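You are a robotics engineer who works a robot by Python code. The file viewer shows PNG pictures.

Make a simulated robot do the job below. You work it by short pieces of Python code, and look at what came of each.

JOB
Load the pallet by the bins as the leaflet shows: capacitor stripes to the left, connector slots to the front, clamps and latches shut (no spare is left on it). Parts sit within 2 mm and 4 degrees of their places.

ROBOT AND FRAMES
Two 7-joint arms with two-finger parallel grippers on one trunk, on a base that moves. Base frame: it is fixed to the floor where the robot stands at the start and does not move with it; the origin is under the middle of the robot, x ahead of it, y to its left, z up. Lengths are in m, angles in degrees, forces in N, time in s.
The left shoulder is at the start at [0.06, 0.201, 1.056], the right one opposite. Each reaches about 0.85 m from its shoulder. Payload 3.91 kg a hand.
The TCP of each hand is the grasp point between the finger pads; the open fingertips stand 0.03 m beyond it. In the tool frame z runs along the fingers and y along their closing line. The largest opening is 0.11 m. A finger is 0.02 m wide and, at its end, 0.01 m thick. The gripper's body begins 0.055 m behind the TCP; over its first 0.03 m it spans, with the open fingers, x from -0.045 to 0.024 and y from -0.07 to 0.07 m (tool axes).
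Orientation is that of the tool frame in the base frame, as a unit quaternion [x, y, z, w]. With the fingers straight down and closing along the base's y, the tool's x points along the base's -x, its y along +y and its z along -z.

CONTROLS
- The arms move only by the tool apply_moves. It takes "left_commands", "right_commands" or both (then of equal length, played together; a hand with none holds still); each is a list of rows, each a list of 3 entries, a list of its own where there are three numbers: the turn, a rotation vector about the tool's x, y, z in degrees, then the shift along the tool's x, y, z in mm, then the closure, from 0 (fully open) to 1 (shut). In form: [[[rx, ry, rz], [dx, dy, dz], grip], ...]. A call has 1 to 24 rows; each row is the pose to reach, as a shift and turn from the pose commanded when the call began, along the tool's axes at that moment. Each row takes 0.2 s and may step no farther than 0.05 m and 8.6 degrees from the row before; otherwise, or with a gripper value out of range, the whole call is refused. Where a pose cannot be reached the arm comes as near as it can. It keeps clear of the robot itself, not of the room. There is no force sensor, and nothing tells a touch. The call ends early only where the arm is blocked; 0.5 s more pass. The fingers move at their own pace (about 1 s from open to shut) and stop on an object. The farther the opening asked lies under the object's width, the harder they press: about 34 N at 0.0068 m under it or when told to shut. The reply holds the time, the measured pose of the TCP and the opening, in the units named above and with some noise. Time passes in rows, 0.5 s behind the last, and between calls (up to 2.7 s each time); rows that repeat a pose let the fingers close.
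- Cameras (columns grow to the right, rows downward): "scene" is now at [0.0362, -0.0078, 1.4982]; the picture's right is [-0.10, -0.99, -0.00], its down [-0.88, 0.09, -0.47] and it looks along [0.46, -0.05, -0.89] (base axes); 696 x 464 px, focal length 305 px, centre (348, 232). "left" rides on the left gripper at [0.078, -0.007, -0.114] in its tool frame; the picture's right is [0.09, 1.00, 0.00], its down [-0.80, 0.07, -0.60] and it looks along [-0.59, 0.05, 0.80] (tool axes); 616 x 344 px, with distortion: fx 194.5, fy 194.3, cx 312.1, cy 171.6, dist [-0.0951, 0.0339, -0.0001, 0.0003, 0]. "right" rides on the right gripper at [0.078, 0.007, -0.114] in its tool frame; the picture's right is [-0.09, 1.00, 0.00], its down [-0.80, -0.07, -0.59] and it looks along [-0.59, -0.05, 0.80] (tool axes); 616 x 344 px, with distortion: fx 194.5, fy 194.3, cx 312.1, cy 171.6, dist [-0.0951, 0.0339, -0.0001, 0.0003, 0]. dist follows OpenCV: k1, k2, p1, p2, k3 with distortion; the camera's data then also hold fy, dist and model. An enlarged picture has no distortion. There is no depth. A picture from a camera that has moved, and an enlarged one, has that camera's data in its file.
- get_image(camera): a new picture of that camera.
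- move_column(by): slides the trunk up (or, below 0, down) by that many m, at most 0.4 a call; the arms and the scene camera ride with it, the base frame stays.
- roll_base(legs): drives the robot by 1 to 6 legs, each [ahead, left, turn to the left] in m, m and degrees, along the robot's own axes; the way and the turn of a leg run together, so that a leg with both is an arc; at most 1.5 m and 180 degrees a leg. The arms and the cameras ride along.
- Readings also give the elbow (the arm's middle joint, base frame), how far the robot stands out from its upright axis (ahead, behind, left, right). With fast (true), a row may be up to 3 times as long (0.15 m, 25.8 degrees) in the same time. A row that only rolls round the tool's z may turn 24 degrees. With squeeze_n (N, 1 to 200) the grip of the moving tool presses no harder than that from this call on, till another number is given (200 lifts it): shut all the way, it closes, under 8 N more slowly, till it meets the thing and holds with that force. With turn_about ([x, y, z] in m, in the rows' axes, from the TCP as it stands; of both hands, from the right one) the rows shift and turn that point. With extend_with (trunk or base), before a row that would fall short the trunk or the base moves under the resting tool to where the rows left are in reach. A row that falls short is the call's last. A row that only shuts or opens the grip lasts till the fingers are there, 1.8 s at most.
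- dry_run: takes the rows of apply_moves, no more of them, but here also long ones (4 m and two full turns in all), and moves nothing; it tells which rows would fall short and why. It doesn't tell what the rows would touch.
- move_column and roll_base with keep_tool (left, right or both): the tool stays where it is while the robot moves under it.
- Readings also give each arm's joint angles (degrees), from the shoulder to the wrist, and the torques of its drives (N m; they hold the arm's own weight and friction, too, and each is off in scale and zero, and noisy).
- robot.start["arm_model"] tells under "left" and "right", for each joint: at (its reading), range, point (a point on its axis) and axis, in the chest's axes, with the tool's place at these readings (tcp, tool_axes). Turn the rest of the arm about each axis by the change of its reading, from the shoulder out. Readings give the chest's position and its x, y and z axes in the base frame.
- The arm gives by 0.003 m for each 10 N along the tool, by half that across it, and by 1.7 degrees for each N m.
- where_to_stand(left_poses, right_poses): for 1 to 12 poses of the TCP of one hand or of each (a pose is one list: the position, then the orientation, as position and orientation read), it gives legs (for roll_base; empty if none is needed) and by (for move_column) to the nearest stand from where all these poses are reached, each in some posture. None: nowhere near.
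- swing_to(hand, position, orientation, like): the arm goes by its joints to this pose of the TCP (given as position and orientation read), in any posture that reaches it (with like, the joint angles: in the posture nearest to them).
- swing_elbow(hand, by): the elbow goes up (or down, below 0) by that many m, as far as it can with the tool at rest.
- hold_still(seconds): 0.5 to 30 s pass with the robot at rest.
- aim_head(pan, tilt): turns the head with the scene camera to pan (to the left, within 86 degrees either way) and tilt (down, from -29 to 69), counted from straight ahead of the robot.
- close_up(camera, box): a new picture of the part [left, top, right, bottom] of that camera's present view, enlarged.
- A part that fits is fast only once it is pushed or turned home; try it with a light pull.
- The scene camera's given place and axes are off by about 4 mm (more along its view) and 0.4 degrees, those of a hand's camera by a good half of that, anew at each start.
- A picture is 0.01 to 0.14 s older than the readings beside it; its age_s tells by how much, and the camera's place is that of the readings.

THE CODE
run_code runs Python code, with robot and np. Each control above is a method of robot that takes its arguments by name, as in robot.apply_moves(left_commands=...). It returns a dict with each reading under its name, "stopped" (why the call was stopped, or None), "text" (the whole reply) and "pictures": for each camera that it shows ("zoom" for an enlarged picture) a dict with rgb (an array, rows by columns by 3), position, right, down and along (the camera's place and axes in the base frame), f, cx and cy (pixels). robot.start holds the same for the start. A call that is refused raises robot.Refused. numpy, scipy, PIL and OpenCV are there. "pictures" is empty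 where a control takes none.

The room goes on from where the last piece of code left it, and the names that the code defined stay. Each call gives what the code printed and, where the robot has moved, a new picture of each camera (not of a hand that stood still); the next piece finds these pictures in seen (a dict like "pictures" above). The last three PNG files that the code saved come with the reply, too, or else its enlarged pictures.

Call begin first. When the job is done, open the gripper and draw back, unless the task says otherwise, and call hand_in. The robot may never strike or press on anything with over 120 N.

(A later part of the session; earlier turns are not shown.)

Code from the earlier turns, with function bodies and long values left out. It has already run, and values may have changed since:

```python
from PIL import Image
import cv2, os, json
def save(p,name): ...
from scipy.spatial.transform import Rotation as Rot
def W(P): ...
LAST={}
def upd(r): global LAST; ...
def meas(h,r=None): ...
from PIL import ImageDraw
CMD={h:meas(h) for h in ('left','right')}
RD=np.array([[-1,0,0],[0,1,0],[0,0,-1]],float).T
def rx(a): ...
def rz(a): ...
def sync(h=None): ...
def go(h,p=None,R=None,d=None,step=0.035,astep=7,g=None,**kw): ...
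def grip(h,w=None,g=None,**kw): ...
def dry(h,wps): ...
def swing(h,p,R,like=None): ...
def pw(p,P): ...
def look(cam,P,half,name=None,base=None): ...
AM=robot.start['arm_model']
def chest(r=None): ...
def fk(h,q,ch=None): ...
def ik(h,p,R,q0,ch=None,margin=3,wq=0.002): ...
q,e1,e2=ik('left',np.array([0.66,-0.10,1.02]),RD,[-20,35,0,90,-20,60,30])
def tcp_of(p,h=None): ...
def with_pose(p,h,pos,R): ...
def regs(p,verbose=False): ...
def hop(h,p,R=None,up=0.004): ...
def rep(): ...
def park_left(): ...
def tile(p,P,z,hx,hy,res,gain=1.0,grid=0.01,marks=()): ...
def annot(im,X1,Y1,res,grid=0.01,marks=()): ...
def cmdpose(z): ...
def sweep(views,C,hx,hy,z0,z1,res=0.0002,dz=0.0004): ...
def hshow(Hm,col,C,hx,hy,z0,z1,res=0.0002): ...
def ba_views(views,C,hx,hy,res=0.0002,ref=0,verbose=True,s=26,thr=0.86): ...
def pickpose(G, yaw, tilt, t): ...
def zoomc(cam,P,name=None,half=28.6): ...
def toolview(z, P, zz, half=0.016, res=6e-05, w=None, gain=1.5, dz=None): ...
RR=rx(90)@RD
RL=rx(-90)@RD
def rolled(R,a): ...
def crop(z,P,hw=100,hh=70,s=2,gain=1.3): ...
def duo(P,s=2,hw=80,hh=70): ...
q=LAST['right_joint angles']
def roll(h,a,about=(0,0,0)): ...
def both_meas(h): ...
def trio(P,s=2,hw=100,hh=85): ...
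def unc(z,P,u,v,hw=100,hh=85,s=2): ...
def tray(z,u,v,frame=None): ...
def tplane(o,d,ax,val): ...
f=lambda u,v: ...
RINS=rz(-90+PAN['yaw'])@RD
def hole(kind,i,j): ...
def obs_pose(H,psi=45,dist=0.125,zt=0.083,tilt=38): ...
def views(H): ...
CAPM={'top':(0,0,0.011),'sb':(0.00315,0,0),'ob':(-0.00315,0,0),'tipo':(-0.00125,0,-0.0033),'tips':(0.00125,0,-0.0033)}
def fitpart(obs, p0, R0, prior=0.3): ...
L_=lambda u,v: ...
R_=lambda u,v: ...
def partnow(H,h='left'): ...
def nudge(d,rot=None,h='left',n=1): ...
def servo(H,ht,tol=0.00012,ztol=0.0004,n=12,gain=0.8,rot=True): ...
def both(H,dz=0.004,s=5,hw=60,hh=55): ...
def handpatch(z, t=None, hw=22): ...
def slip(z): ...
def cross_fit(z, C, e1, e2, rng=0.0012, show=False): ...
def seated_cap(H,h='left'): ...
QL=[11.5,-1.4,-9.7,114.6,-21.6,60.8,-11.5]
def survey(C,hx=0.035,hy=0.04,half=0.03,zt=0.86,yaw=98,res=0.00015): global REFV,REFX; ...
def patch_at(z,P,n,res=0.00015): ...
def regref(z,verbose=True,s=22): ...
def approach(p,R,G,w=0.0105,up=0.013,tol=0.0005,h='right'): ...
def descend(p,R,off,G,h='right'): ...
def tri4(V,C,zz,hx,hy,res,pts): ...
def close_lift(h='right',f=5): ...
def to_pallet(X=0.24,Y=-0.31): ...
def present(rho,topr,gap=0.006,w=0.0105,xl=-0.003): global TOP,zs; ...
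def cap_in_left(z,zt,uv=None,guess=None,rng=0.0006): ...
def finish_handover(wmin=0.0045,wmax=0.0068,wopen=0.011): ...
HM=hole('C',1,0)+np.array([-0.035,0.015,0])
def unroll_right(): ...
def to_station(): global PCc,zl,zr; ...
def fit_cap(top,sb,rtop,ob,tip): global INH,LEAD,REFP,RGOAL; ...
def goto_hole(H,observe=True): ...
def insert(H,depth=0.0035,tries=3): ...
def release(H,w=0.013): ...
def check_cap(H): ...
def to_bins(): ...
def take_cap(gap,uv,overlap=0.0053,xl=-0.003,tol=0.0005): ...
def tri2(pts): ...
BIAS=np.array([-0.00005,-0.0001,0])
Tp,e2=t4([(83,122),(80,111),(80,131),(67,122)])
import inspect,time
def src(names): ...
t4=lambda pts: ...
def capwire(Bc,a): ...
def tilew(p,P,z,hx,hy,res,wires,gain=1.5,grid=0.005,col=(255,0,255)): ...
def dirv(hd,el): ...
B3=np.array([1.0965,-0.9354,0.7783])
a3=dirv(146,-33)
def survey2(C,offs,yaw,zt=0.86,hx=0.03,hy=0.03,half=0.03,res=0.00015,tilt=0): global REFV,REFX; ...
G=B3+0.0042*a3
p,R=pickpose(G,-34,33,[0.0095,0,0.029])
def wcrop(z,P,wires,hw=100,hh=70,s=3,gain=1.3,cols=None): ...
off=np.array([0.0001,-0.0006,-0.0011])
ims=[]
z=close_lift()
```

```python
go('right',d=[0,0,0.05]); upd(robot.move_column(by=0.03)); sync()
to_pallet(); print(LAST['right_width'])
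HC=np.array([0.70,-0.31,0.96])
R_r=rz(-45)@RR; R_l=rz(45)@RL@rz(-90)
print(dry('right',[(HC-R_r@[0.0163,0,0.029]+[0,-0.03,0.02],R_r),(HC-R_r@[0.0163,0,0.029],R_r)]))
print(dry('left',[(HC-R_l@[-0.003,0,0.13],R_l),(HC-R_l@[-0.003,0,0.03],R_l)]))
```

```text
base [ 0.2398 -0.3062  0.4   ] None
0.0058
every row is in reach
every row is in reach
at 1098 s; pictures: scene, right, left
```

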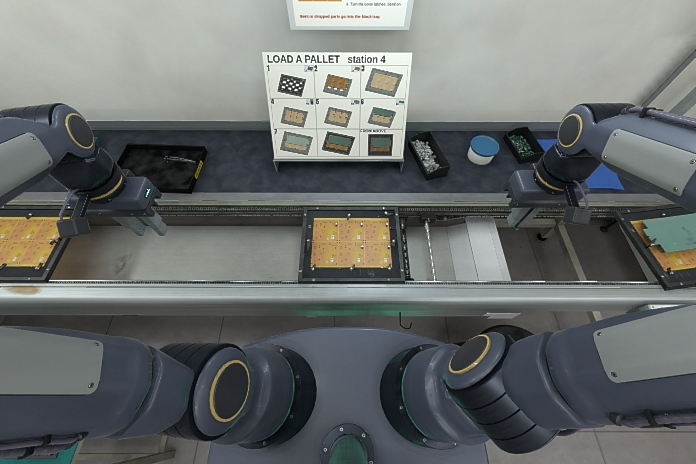

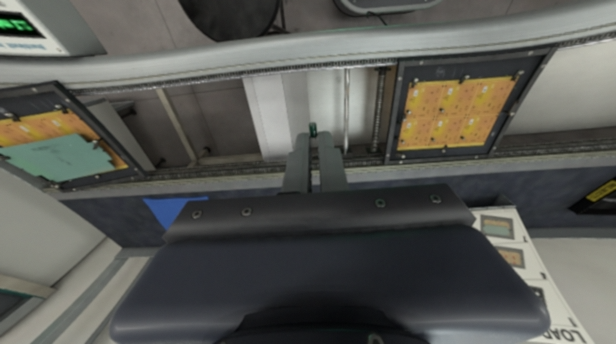

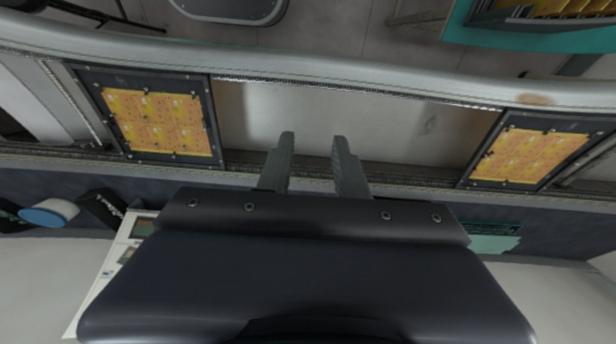

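```python
topr=np.array([0.0163,0,0.029])
go('right',HC-R_r@topr+[0,-0.04,0.02],R_r); go('right',HC-R_r@topr)
go('left',HC-R_l@[-0.003,0,0.14],R_l); grip('left',0.0105,squeeze_n=30)
pR,RR_=both_meas('right'); TOP=pR+RR_@topr
go('left',TOP-R_l@[-0.003,0,0.06]); go('left',TOP-R_l@[-0.003,0,0.038],step=0.008); upd(robot.hold_still(seconds=0.5))
zs,im=trio(TOP); save(im,'a.png')
print(LAST['left_joint angles'],LAST['right_joint angles'])
```

```text
[15.8, 64.9, 8.8, 129.9, 128.4, 77.0, -32.4] [77.9, 117.9, 66.6, 127.3, 13.7, -19.0, -62.7]
at 1112 s; pictures: scene, right, left, a.png
```

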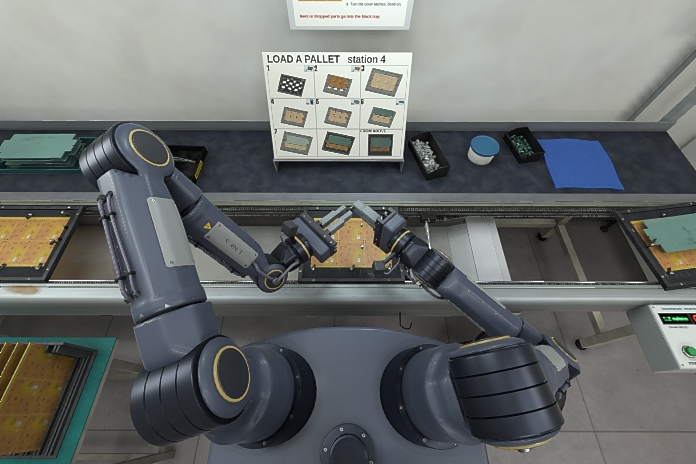

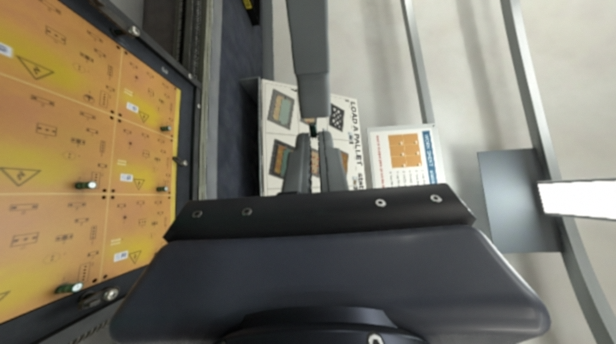

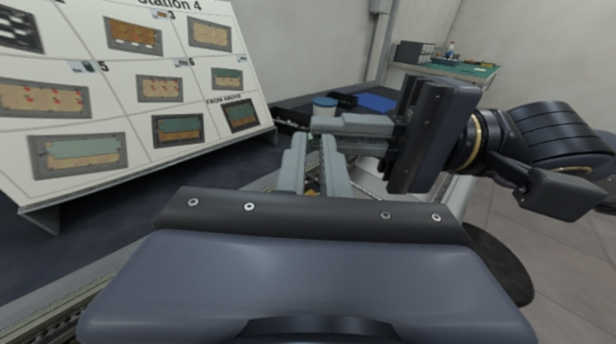

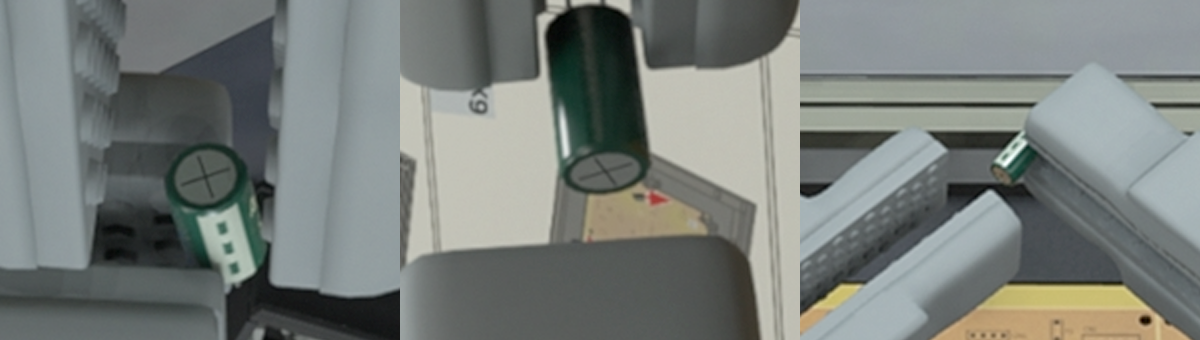

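```python
def fingerwire(z,h=None,w=None,pose=None,L=0.012):
    h=h or z['cam']; pt,Rt=pose or tcp_of(z); w=LAST[h+'_width'] if w is None else w; out=[]
    for s in (1,-1):
        y=s*(w/2+0.0005)
        out.append([pt+Rt@np.array([x,y,zz]) for x,zz in [(0.01,0.03-L),(0.01,0.03),(-0.01,0.03),(-0.01,0.03-L)]])
    return out
def capwire2(P,Rp):
    return capwire(P,Rp[:,2])+[[P+Rp@[0.00315,0,0],P+Rp@[0.00315,0,0.011]]]
U=lambda k,u,v: unc(zs[k],TOP,u-400*k,v)
obs=[(CAPM['top'],U(0,206,176),1),(CAPM['sb'],U(0,238,285),1),((0.00315,0,0.0105),U(0,219,211),1),(CAPM['top'],U(1,604,168),1),((0,-0.00315,0),U(1,588,5),0.7)]
Rp0=R_l@np.diag([1,-1,-1.])
Pp,Rp=fitpart(obs,TOP-Rp0[:,2]*0.011,Rp0)
pl,Rl_=tcp_of(zs[0]); pr,Rr_=tcp_of(zs[1])
print('in left',(Rl_.T@(Pp+Rp[:,2]*0.011-pl)*1000).round(2),np.degrees(Rot.from_matrix(Rp0.T@Rp).as_rotvec()).round(1))
print('in right',(Rr_.T@(Pp+Rp[:,2]*0.011-pr)*1000).round(2),(Rr_.T@(Pp-pr)*1000).round(2))
ws=capwire2(Pp,Rp)+fingerwire(zs[0])+fingerwire(zs[1])
save(np.hstack([wcrop(z,TOP,ws,100,100,2.5,cols=[(255,0,255)]*3+[(255,255,0)]*2+[(0,255,255)]*2) for z in zs[:2]]),'a.png')
```

```text
fit res mm [-0.43  0.26 -0.01  0.39  0.34 -0.16  0.15  0.15  0.44  0.05]
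in left [-4.11 -1.19 40.23] [ 9.1 -1.7  5.7]
in right [16.19 -0.09 29.93] [ 5.34  0.16 31.73]
at 1112 s; pictures: a.png
```

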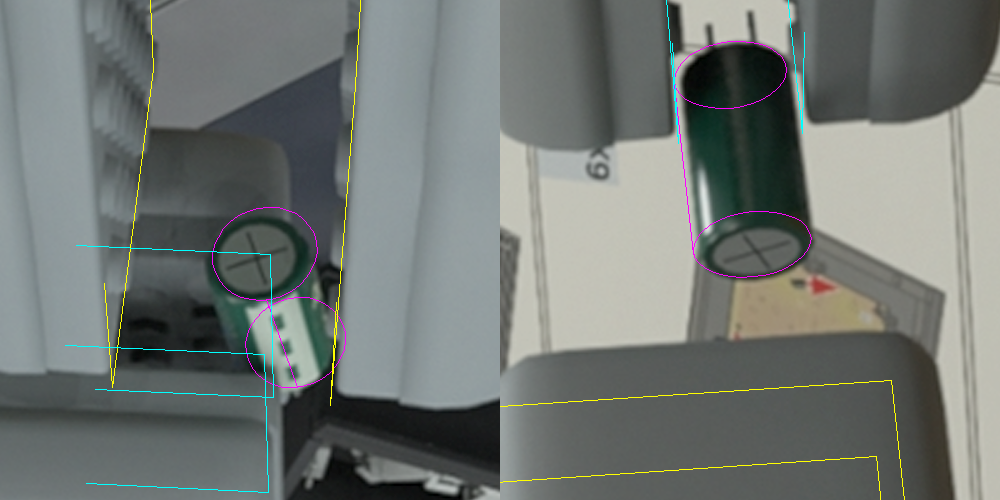

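```python
take_cap(0.0100,(206,176),overlap=0.005)
```

```text
cap top in left [-3.63 -0.73 40.  ] -24.2 0.22
cap top in left [-1.76  0.16 25.  ] 0.0 0.22
left w 0.0056
0.0053
at 1122 s; pictures: scene, right, left, b.png
```

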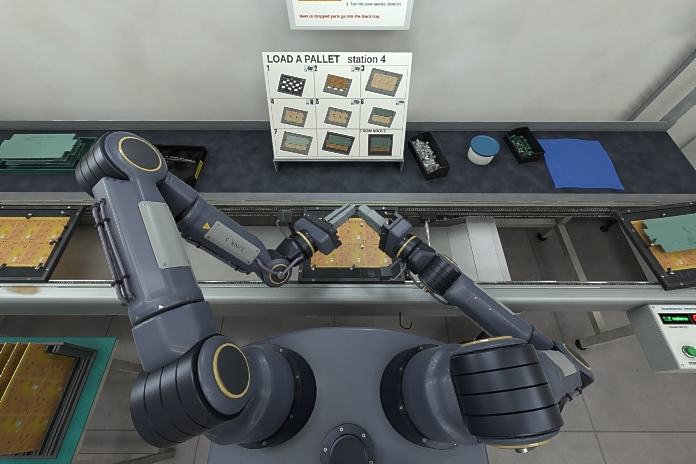

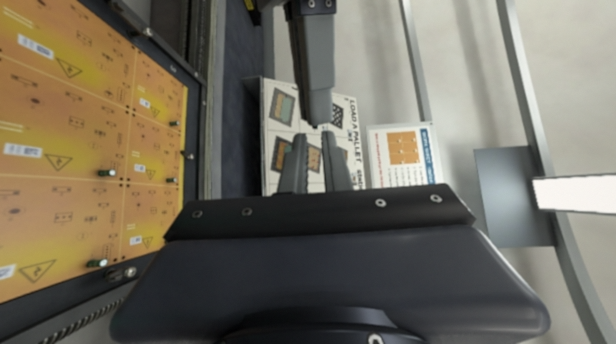

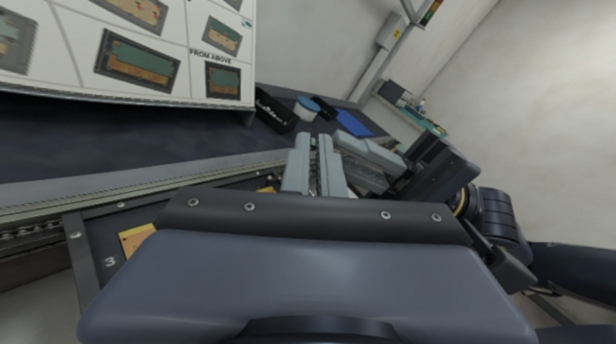

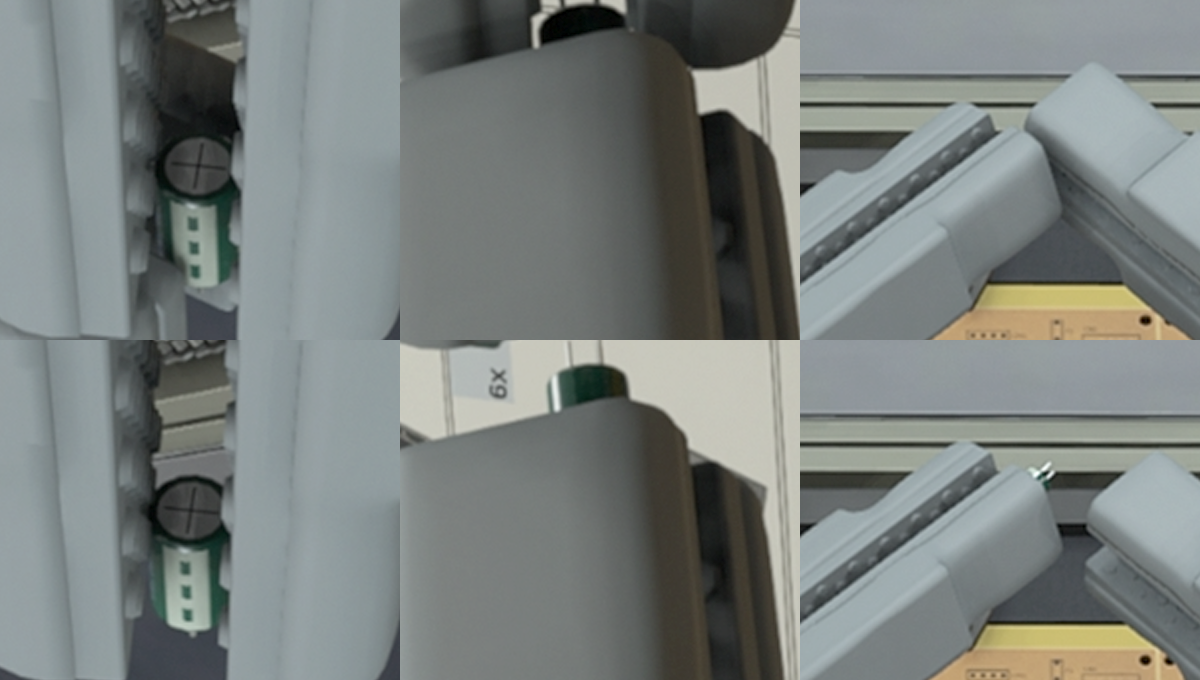

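```python
unroll_right()
print(dry('left',[([0.69,-0.27,0.93],RINS),(HM+[0,0,0.04],RINS),(hole('C',1,1)+[0,0,0.036],RINS)]))
to_station(); print(LAST['left_joint angles'],LAST['right_joint angles'])
```

```text
left hand would fall short: row 1, 2, 3 (row 1: joint 5 at its end (1 is at the shoulder); short by 0.03 m and 106.0 degrees; another posture of the arm reaches the last pose; with extend_with the robot looks for a place from which the rows are in reach)
STOP left None err [-0.0055 -0.0159  0.0257]
time: 1129.0
left_position: [0.5147, -0.5342, 0.9557]
left_orientation: [0.785, -0.103, 0.423, 0.441]
left_width: 0.0053
left_joint angles: [25.0, 70.5, 33.0, 134.7, 163.7, 71.7, -19.6]
left_joint torques: [-4.18, -11.21, 4.76, 2.06, -0.97, 0.65, -0.12]
left_elbow: [0.5645, -0.1768, 1.1832]
left han
Traceback (most recent call last):
  File "code143", line 4, in <module>
    to_station(); print(LAST['left_joint angles'],LAST['right_joint angles'])
    ~~~~~~~~~~^^
  File "code103", line 27, in to_station
    go('left',[0.69,-0.27,0.93],RINS)
    ~~^^^^^^^^^^^^^^^^^^^^^^^^^^^^^^^
  File "code10", line 37, in go
    return play(h,poses,[GRIP[h] if g is None else g]*len(poses),**kw)
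  File "code10", line 28, in play
    print('STOP',h,r['stopped'],'err',(pm-ps[-1][0]).round(4)); print(r['text'][:300]); sync(h); raise RuntimeError('move stopped')
                                                                                                 ^^^^^^^^^^^^^^^^^^^^^^^^^^^^^^^^^^
RuntimeError: move stopped
at 1129 s; pictures: scene, right, left
```

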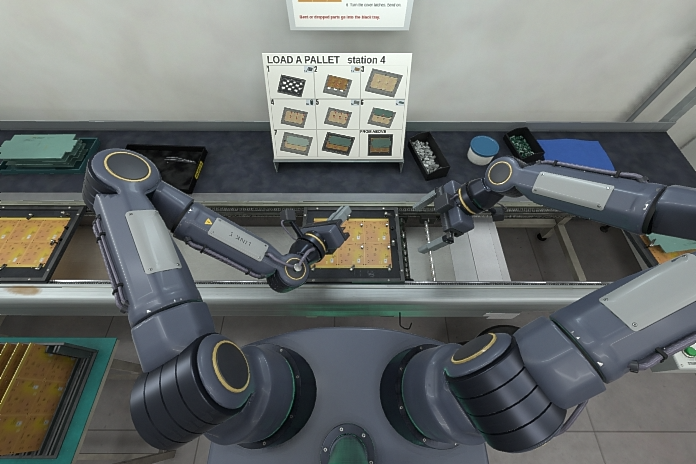

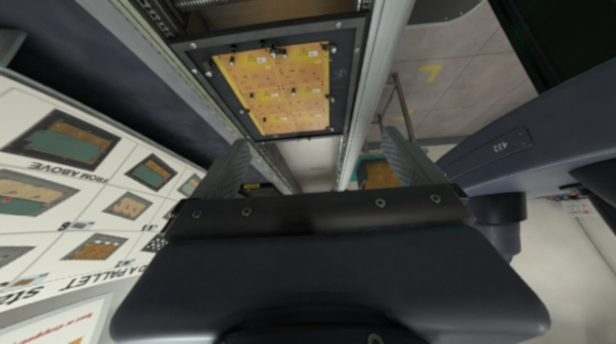

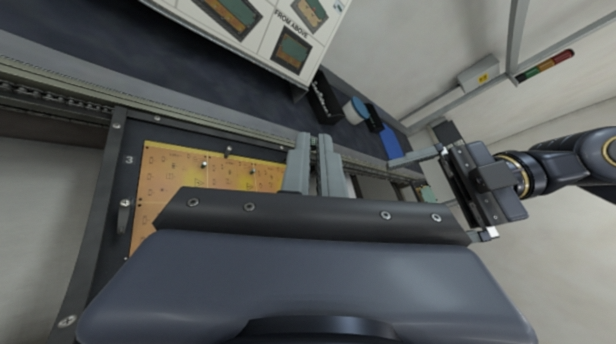

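```python
print(CMD['left'][0]); go('left',d=[0,0.03,0.05])
q,e1,e2=ik('left',np.array([0.66,-0.20,1.02]),RINS,QL); print(q,e1,e2)
swing('left',[0.66,-0.20,1.02],RINS,like=q); print(LAST['left_joint angles'],LAST['left_width'])
to_station(); print(LAST['left_joint angles'],LAST['right_joint angles'])
```

```text
[ 0.6845 -0.2859  0.9557]
STOP left None err [ 0.0005 -0.0212 -0.0387]
time: 1129.6
left_position: [0.5187, -0.5263, 0.967]
left_orientation: [0.783, -0.102, 0.426, 0.442]
left_width: 0.0053
left_joint angles: [15.0, 62.1, 23.4, 136.1, 164.1, 73.8, -6.7]
left_joint torques: [-4.71, -11.08, 4.25, 1.37, -0.74, 0.91, -0.19]
left_elbow: [0.551, -0.2119, 1.2422]
left hand o
Traceback (most recent call last):
  File "code144", line 2, in <module>
    print(CMD['left'][0]); go('left',d=[0,0.03,0.05])
                           ~~^^^^^^^^^^^^^^^^^^^^^^^^
  File "code10", line 37, in go
    return play(h,poses,[GRIP[h] if g is None else g]*len(poses),**kw)
  File "code10", line 28, in play
    print('STOP',h,r['stopped'],'err',(pm-ps[-1][0]).round(4)); print(r['text'][:300]); sync(h); raise RuntimeError('move stopped')
                                                                                                 ^^^^^^^^^^^^^^^^^^^^^^^^^^^^^^^^^^
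RuntimeError: move stopped
at 1130 s; pictures: scene, left
```

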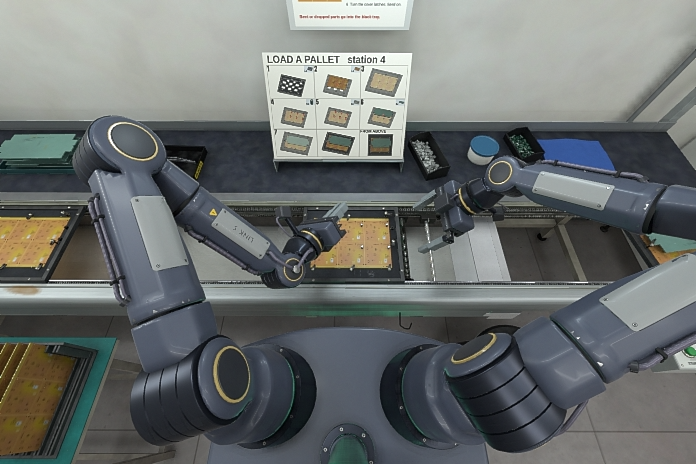

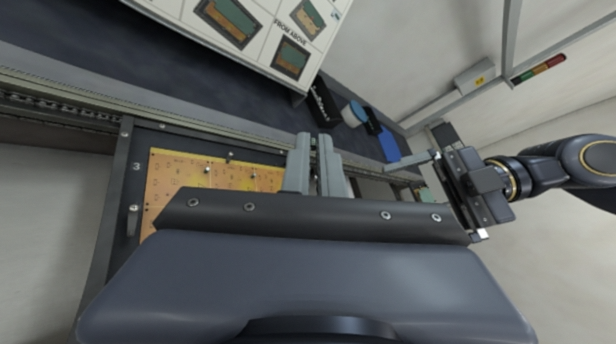

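```python
def jpath(h,q1,n=9):
    q0=np.array(LAST[h+'_joint angles']); ch=chest(); out=[]
    for s in np.linspace(0,1,n):
        pp,R_,J=fk(h,q0+(np.array(q1)-q0)*s,ch); out.append(np.r_[pp,pp+R_@[0.078,0,-0.114]])
    return np.array(out)
q,e1,e2=ik('left',np.array([0.66,-0.20,1.02]),RINS,QL); print(q,e1,e2)
P_=jpath('left',q); print(P_.round(3))
if P_[:,[2,5]].min()>0.9 and P_[:,[0,3]].max()<0.92:
    swing('left',[0.66,-0.20,1.02],RINS,like=q); print(LAST['left_joint angles'],LAST['left_width'])
    to_station(); print(LAST['left_joint angles'],LAST['right_joint angles'])
```

```text
[ -8.2631  30.4333  14.234  107.819  -32.2517  54.8172 -47.1223] 2.7913319130842835e-06 0.0015213888685496587
[[ 0.683 -0.278  0.969  0.625 -0.188  1.056]
 [ 0.673 -0.332  1.041  0.616 -0.225  1.107]
 [ 0.63  -0.37   1.09   0.583 -0.25   1.141]
 [ 0.571 -0.386  1.107  0.542 -0.258  1.15 ]
 [ 0.522 -0.376  1.091  0.512 -0.246  1.135]
 [ 0.503 -0.345  1.054  0.508 -0.218  1.11 ]
 [ 0.522 -0.298  1.017  0.537 -0.182  1.09 ]
 [ 0.579 -0.247  1.     0.592 -0.147  1.095]
 [ 0.66  -0.2    1.02   0.659 -0.122  1.134]]
Traceback (most recent call last):
  File "code145", line 10, in <module>
    swing('left',[0.66,-0.20,1.02],RINS,like=q); print(LAST['left_joint angles'],LAST['left_width'])
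    ~~~~~^^^^^^^^^^^^^^^^^^^^^^^^^^^^^^^^^^^^^^
  File "code10", line 46, in swing
    r=upd(robot.swing_to(hand=h,position=B(p).tolist(),orientation=qB(R),**kw)); sync(h)
          ~~~~~~~~~~~~~~^^^^^^^^^^^^^^^^^^^^^^^^^^^^^^^^^^^^^^^^^^^^^^^^^^^^^^
Refused: it found no way there; nothing moved
at 1130 s; pictures: scene
```

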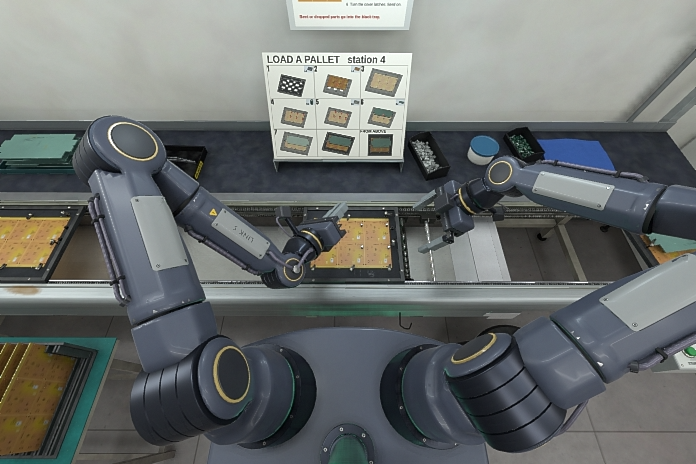

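```python
wp=[(HC-R_l@[0,0,0.04],R_l),(HC-R_l@[0,0,0.14],R_l),([0.57,0.06,1.10],RD),([0.66,-0.20,1.0],RINS),(HM+[0,0,0.04],RINS)]
print(dry('left',wp)); print(AM['left']['range'])
```

```text
left hand would fall short: row 2, 3 (row 2: the arm would meet the robot's body; short by 0.009 m and 0.0 degrees; another posture of the arm reaches the last pose; with extend_with the robot looks for a place from which the rows are in reach)
[[-129.0, 129.0], [-84.0, 118.0], [-147.0, 147.0], [2.0, 152.0], [-164.0, 164.0], [-115.0, 115.0], [-172.0, 172.0]]
at 1130 s; pictures: scene
```

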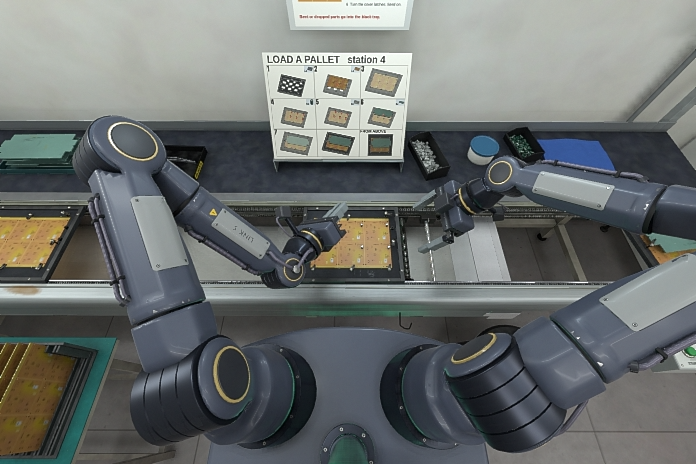

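```python
RLc=RL@rz(-90)
for wp in ([([0.72,-0.24,0.97],R_l),([0.68,-0.10,0.98],RLc),([0.66,-0.02,1.0],rx(45)@RLc),([0.66,-0.1,1.0],RINS),(HM+[0,0,0.04],RINS)],
           [([0.72,-0.24,0.97],R_l),([0.75,-0.05,1.0],R_l),([0.66,0.06,1.05],RD),([0.66,-0.20,1.0],RINS),(HM+[0,0,0.04],RINS)]):
    print(dry('left',wp))
```

```text
left hand would fall short: row 4, 5 (row 4: joint 7 at its end (1 is at the shoulder); short by 0.013 m and 32.0 degrees; another posture of the arm reaches the last pose; with extend_with the robot looks for a place from which the rows are in reach)
left hand would fall short: row 3 (row 3: joint 5 at its end (1 is at the shoulder); short by 0.093 m and 133.0 degrees; another posture of the arm reaches the last pose; with extend_with the robot looks for a place from which the rows are in reach)
at 1130 s; pictures: scene
```

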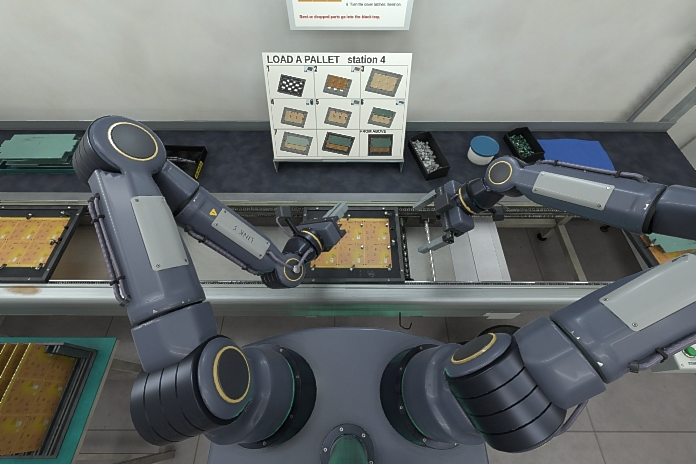

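```python
go('left',[0.72,-0.24,0.97],R_l); go('left',[0.68,-0.10,0.98],RLc); print(LAST['left_joint angles'])
pt_=np.array([0.68,-0.10,1.0]); q,e1,e2=ik('left',pt_,RINS,QL); print(q)
P_=jpath('left',q); print(P_.min(0),P_.max(0))
swing('left',pt_,RINS,like=q); print(LAST['left_joint angles'],LAST['left_width'])
to_station(); print(LAST['left_joint angles'],LAST['right_joint angles'])
```

```text
[26.5, 54.7, -8.9, 91.0, 56.4, 95.1, 25.3]
[  5.0362  28.1645  11.3122 107.2171 -32.9651  51.8773 -62.6361]
[ 0.6134 -0.1267  0.9631  0.599  -0.0396  1.061 ] [ 0.6807 -0.0971  1.      0.6813  0.0144  1.114 ]
[3.6, 27.7, 9.6, 107.3, -32.0, 51.9, -63.2] 0.0053
reg 5 0.017 [-0.12 -0.44 -0.37] [-0.    0.03 -0.06]
reg 22 0.017 [ 1.6  -0.27  0.03] [-0.04  0.23  0.01]
[-23.9, 68.6, 2.5, 96.5, -42.7, 30.5, -25.2] [48.9, 68.8, 42.0, 106.8, -36.6, 28.4, -81.4]
at 1145 s; pictures: scene, right, left, a.png
```

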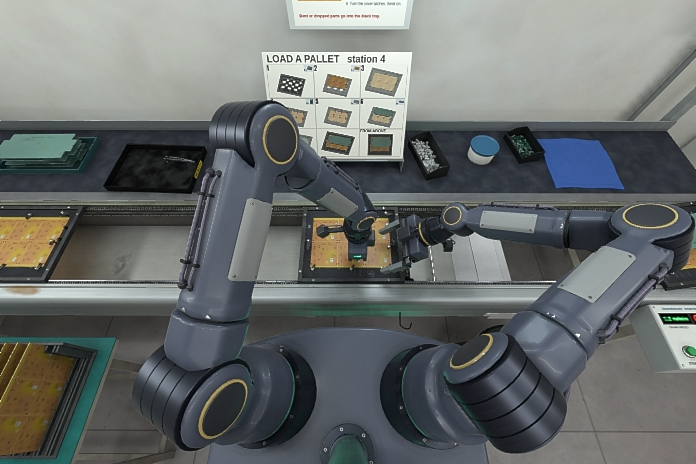

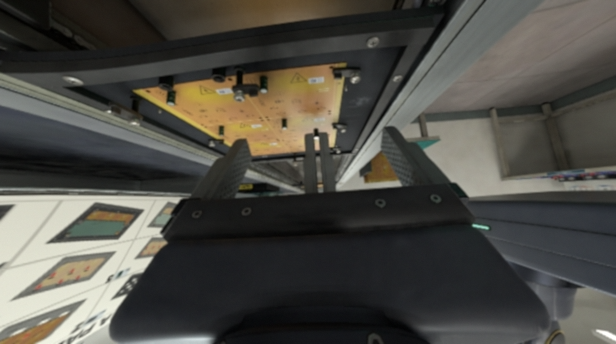

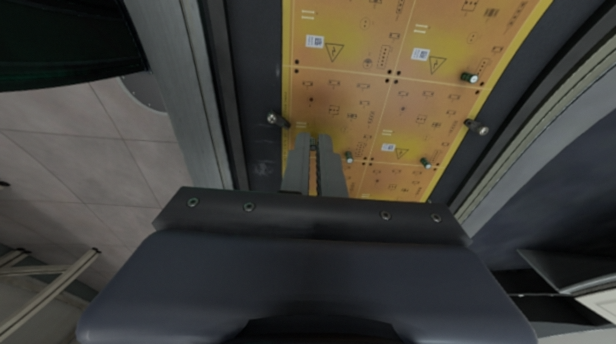

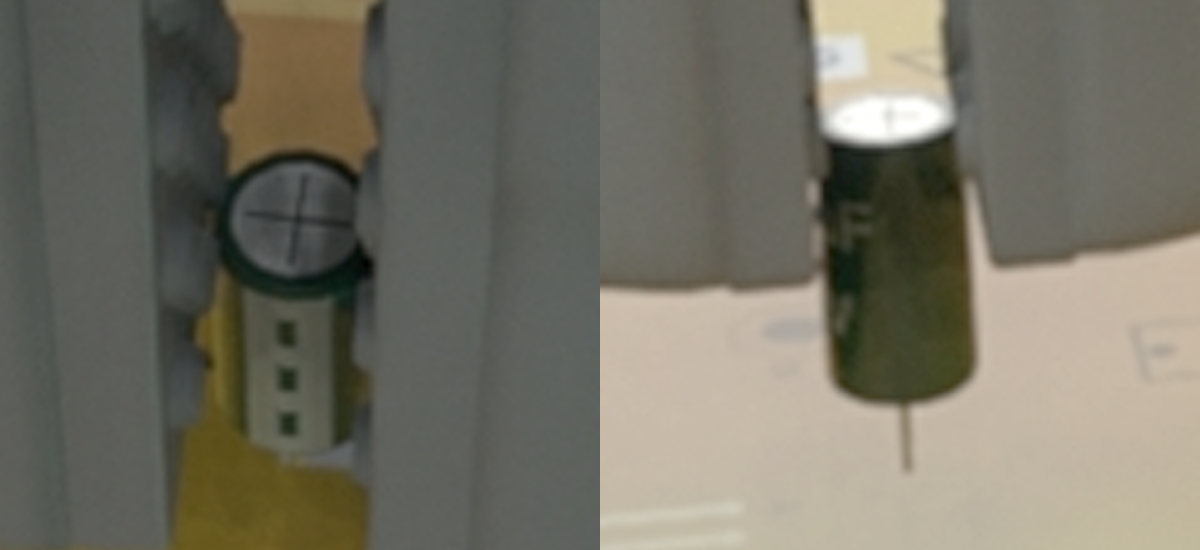

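```python
fit_cap((299,219),(290,453),(889,119),(904,403),(908,472))
HH=hole('C',1,1); goto_hole(HH); ok=insert(HH+BIAS); print(ok)
save(both(HH),'a.png')
```

```text
fit res mm [ 0.06 -0.   -0.    0.01  0.06  0.01  0.   -0.05 -0.    0.03]
cross -0.7276041325146196 0.16923734545707703
[-1.3984 -0.1721 36.7815] [ 0.9 -2.  -2.3]
0 [-0.55  0.16  6.85] [ 0.2  0.1 -0.4] 9
1 [-0.24  0.5   0.83] [ 0.3  0.1 -0.4] 7
2 [-0.13  0.24  0.97] [ 0.3  0.1 -0.4] 8
   [ 0.79 -0.36  0.3 ] pre -0.16 slip [ 0.03 -0.02  0.87]
   [ 0.71 -0.3   0.31] pre 0.35 slip [ 0.03 -0.01  0.88]
   [ 0.71 -0.14  0.09] pre 0.63 slip [ 0.02 -0.    0.86]
   [-0.24 -0.33 -0.55] pre 0.49 slip [ 0.02 -0.01  0.89]
   [ 0.32 -0.23 -2.11] pre -0.57 slip [ 0.02 -0.03  0.85]
   [ 0.17  0.05 -2.73] pre -0.39 slip [ 0.02 -0.02  0.86]
   [-0.06 -0.2  -3.28] pre -0.14 slip [ 0.01 -0.    0.87]
   [-0.05 -0.38 -3.29] pre 0.65 slip [ 0.03 -0.02  0.86]
seated
True
reg 5 0.024 [-0.3   0.07 -0.14] [-0.03 -0.   -0.03]
reg 23 0.012 [ 0.26 -0.54  0.14] [-0.12  0.08  0.01]
at 1158 s; pictures: scene, right, left, a.png
```

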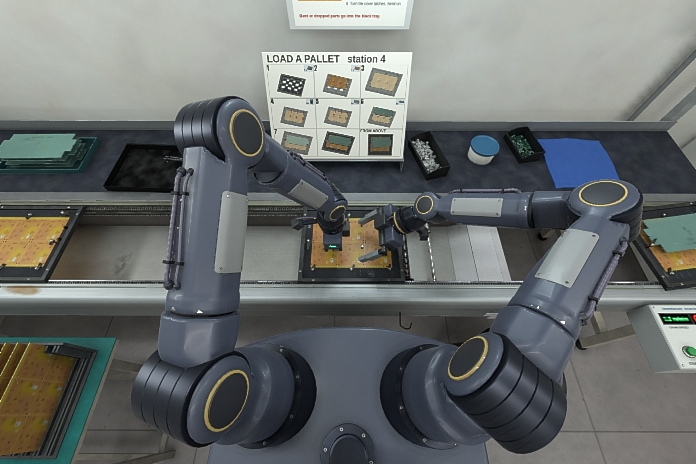

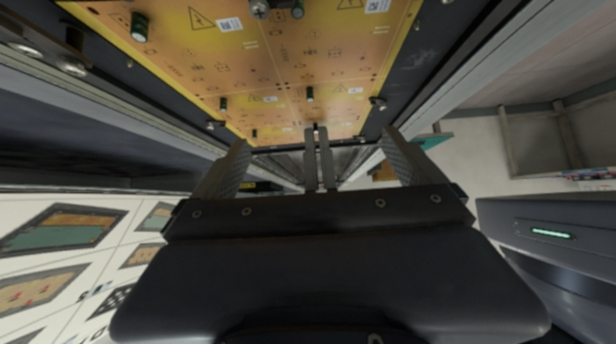

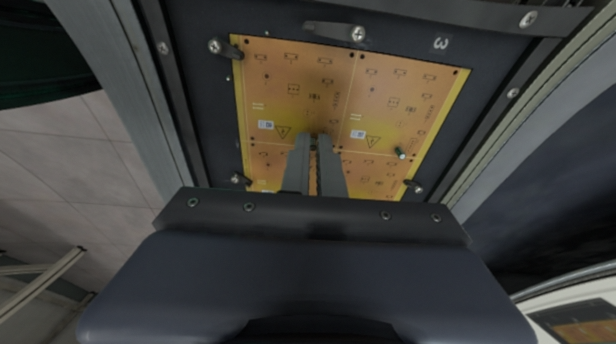

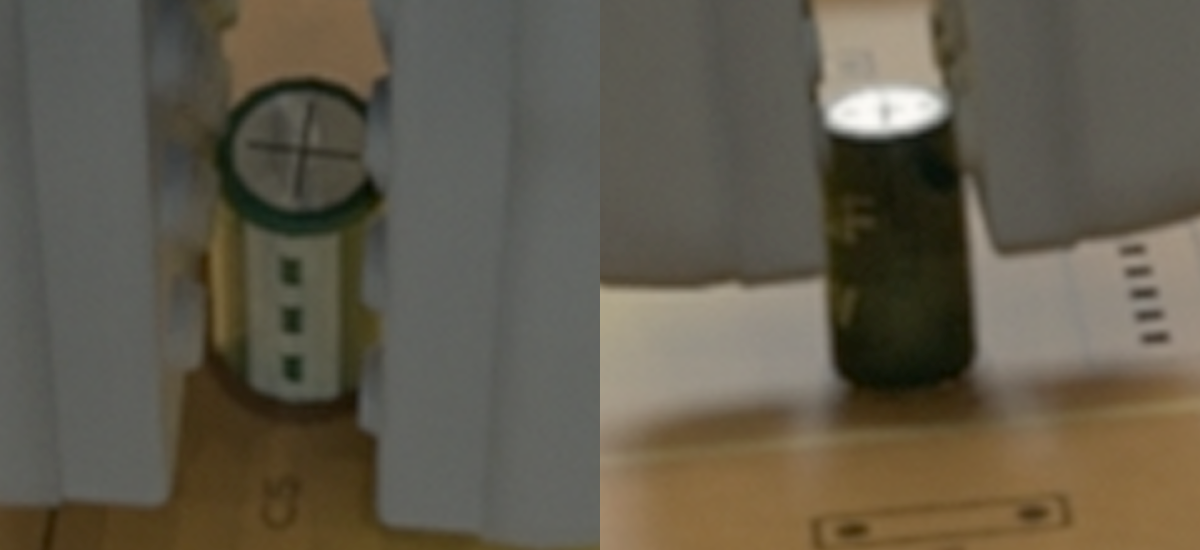

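```python
release(HH); check_cap(HH); to_bins(); upd(robot.aim_head(pan=-15,tilt=55))
CB=np.array([1.04,-0.585,0.778])
go('right',[0.99,-0.62,0.98],RD); go('right',[1.05,-0.60,0.92],RD)
z=look('right',CB,0.06); save(z['rgb'][::-1,::-1],'a.png')
```

```text
seated cap offset,yaw (array([-0.15, -0.16, 11.  ]), np.float64(-1.3), np.float64(0.23))
base [ 0.5247 -0.389   0.5   ] None
at 1184 s; pictures: scene, right, left, c.png, a.png
```

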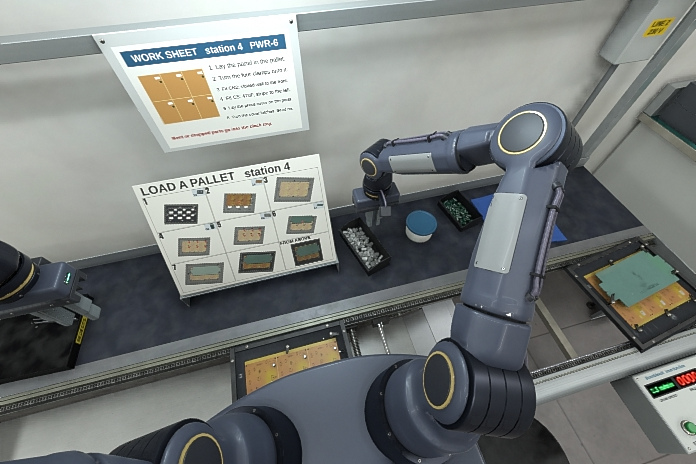

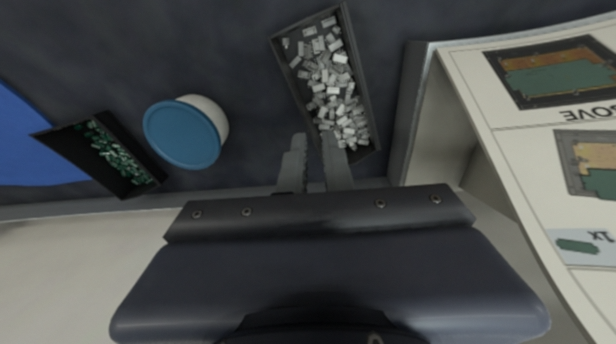

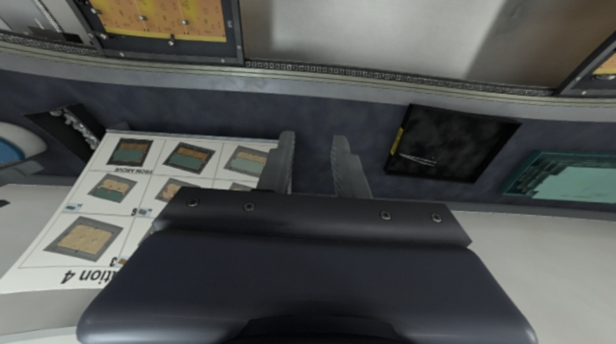

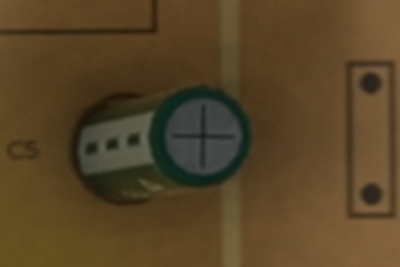

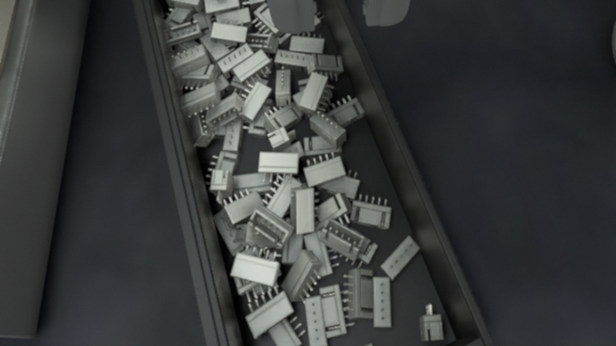

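```python
CB=np.array([1.005,-0.592,0.778])
KF=survey2(CB,[(0.06,-0.005),(0.045,-0.045),(0.095,-0.02),(0.02,-0.005)],0,zt=0.865,hx=0.035,hy=0.035,half=0.036)
save(tile(KF[0],CB,0.778,0.04,0.045,0.0001,gain=1.1),'a.png')
save(tile(KF[1],CB,0.778,0.04,0.045,0.0001,gain=1.1),'b.png')
```

```text
tracks 237 129 [237. 230. 126. 230.] med err mm 0.14066524747644504 shifts [0.3948 0.1844 0.5835 0.2488]
129 [0.775  0.7759 0.7787 0.787  0.7888]
at 1190 s; pictures: scene, right, a.png, b.png
```

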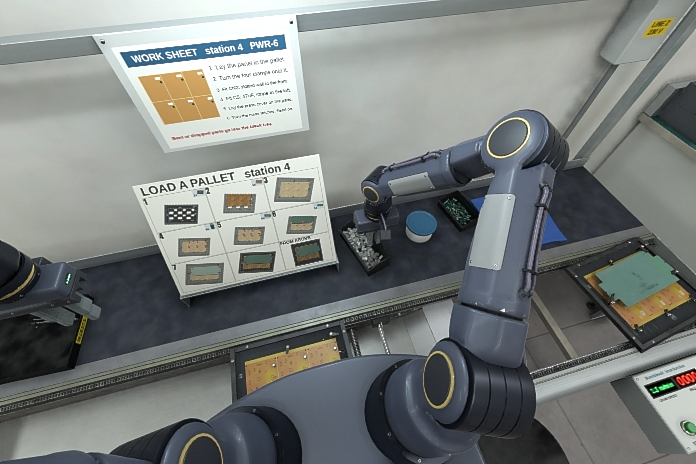

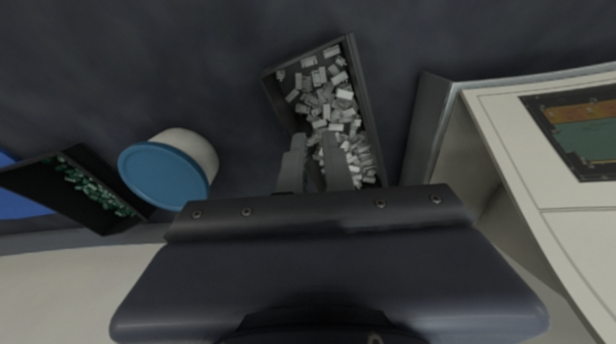

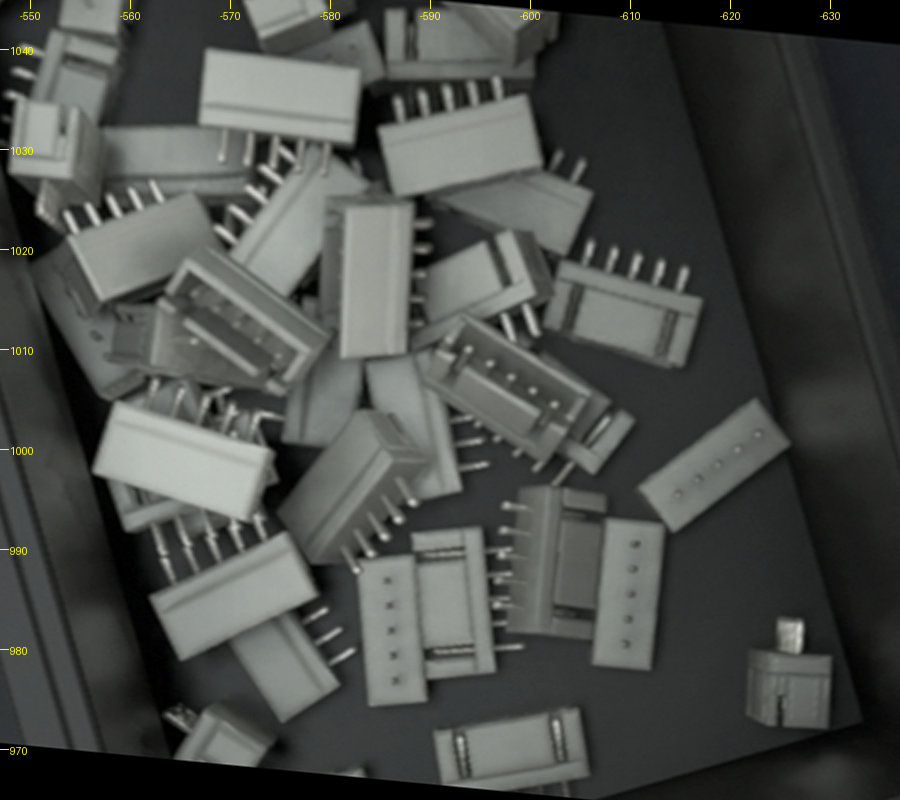

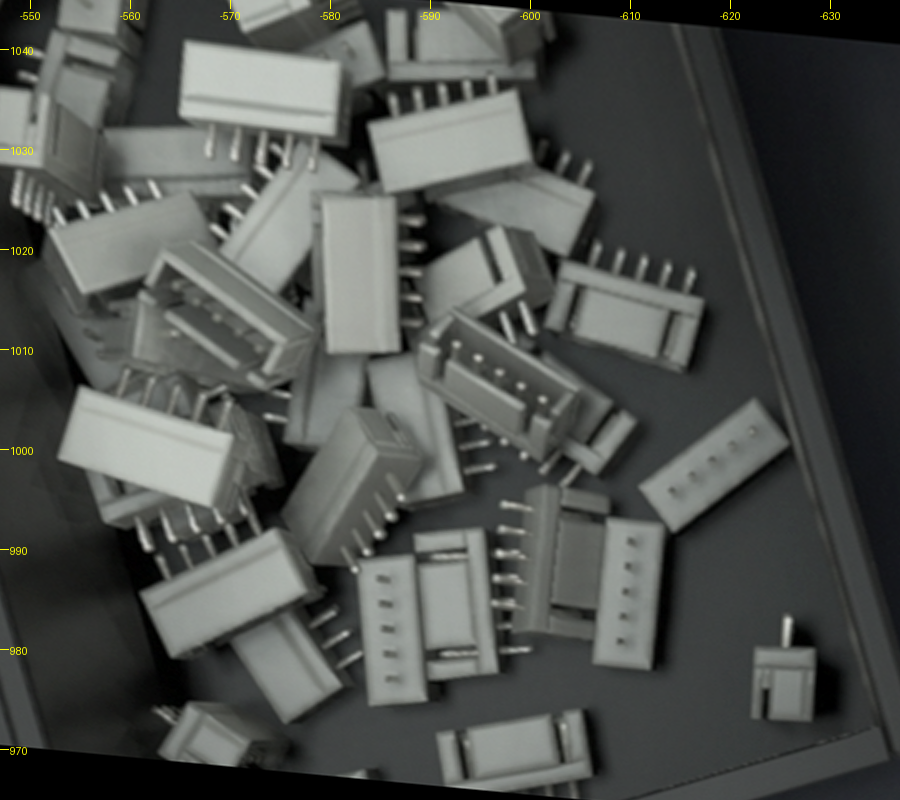

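```python
def sweep2(views,C,hx,hy,z0,z1,res=0.0002,dz=0.0004,P1=0.004,P2=0.05):
    zs=np.arange(z0,z1,dz); cost=[]; cols=[]
    nh=int(round(2*hx/res)); nw=int(round(2*hy/res))
    src=[]
    for v in views:
        g=np.log(cv2.GaussianBlur(v['rgb'].astype(np.float32).mean(-1),(0,0),0.7)+12); g=g-0.85*cv2.GaussianBlur(g,(0,0),14); src.append(g)
    cs=np.array([[0,0],[nw,0],[0,nh],[nw,nh]],np.float32)
    for z in zs:
        S=[]
        for v,g in zip(views,src):
            uv=pw(v,[[C[0]+hx-b*res,C[1]+hy-a*res,z] for a,b in cs]).astype(np.float32)
            S.append(cv2.warpPerspective(g,cv2.getPerspectiveTransform(cs,uv),(nw,nh),flags=cv2.INTER_LINEAR|cv2.WARP_INVERSE_MAP,borderValue=np.nan))
        S=np.array(S); ok=~np.isnan(S); n=ok.sum(0); S0=np.nan_to_num(S); mu=S0.sum(0)/np.maximum(n,1)
        c=(np.minimum(np.abs(S0-mu),0.2)*ok).sum(0)/np.maximum(n-0.8,0.2); c[n<2]=0.1
        cost.append(cv2.GaussianBlur(c.astype(np.float32),(0,0),1.5))
    V=np.array(cost).transpose(1,2,0); A=np.zeros_like(V)
    def run(V):
        L=np.zeros_like(V); L[0]=V[0]
        for i in range(1,len(V)):
            p=L[i-1]; m=p.min(-1,keepdims=True); q=np.minimum(p,m+P2*4)
            q[:,1:]=np.minimum(q[:,1:],p[:,:-1]+P1*4); q[:,:-1]=np.minimum(q[:,:-1],p[:,1:]+P1*4); L[i]=V[i]+q-m
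        return L
    A=run(V)+run(V[::-1])[::-1]; Vt=V.transpose(1,0,2); A+=(run(Vt)+run(Vt[::-1])[::-1]).transpose(1,0,2)
    k=cv2.medianBlur(A.argmin(-1).astype(np.uint8),5).astype(int); Hm=zs[k]
    XX=C[0]+hx-np.arange(nh)*res; YY=C[1]+hy-np.arange(nw)*res
    G=np.stack(np.broadcast_arrays(XX[:,None],YY[None,:],Hm),-1).reshape(-1,3); uv=pw(views[0],G).reshape(nh,nw,2).astype(np.float32)
    return Hm,cv2.remap(views[0]['rgb'],uv[...,0],uv[...,1],cv2.INTER_LINEAR)
t0=time.time(); Hm,col=sweep2(KF,CB,0.04,0.045,0.766,0.800,res=0.00015); print(time.time()-t0)
save(hshow(Hm,col,CB,0.04,0.045,0.768,0.792,res=0.00015),'a.png')
```

```text
10.122398853302002
at 1190 s; pictures: a.png
```

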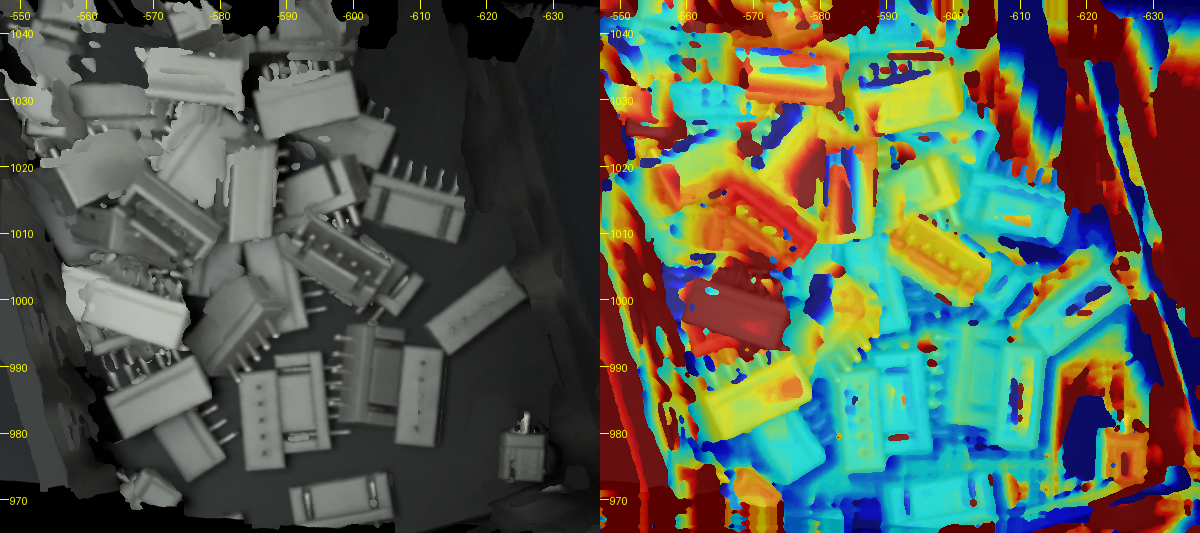

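```python
save(np.vstack([np.hstack([tile(KF[i],c,c[2],0.009,0.01,0.00005,gain=1.5,grid=0.005) for i in (0,1,3)]) for c in ([0.978,-0.6255,0.785],[0.9855,-0.61,0.777],[1.013,-0.609,0.776])]),'a.png')
save(np.vstack([np.hstack([tile(KF[i],c,c[2],0.01,0.01,0.00005,gain=1.5,grid=0.005) for i in (0,1,3)]) for c in ([1.006,-0.597,0.784],[1.013,-0.571,0.788])]),'b.png')
print([W(v['position']).round(3) for v in KF])
```

```text
[array([ 0.988, -0.592,  0.98 ]), array([ 0.972, -0.632,  0.979]), array([ 1.022, -0.606,  0.98 ]), array([ 0.947, -0.593,  0.979])]
at 1190 s; pictures: a.png, b.png
```

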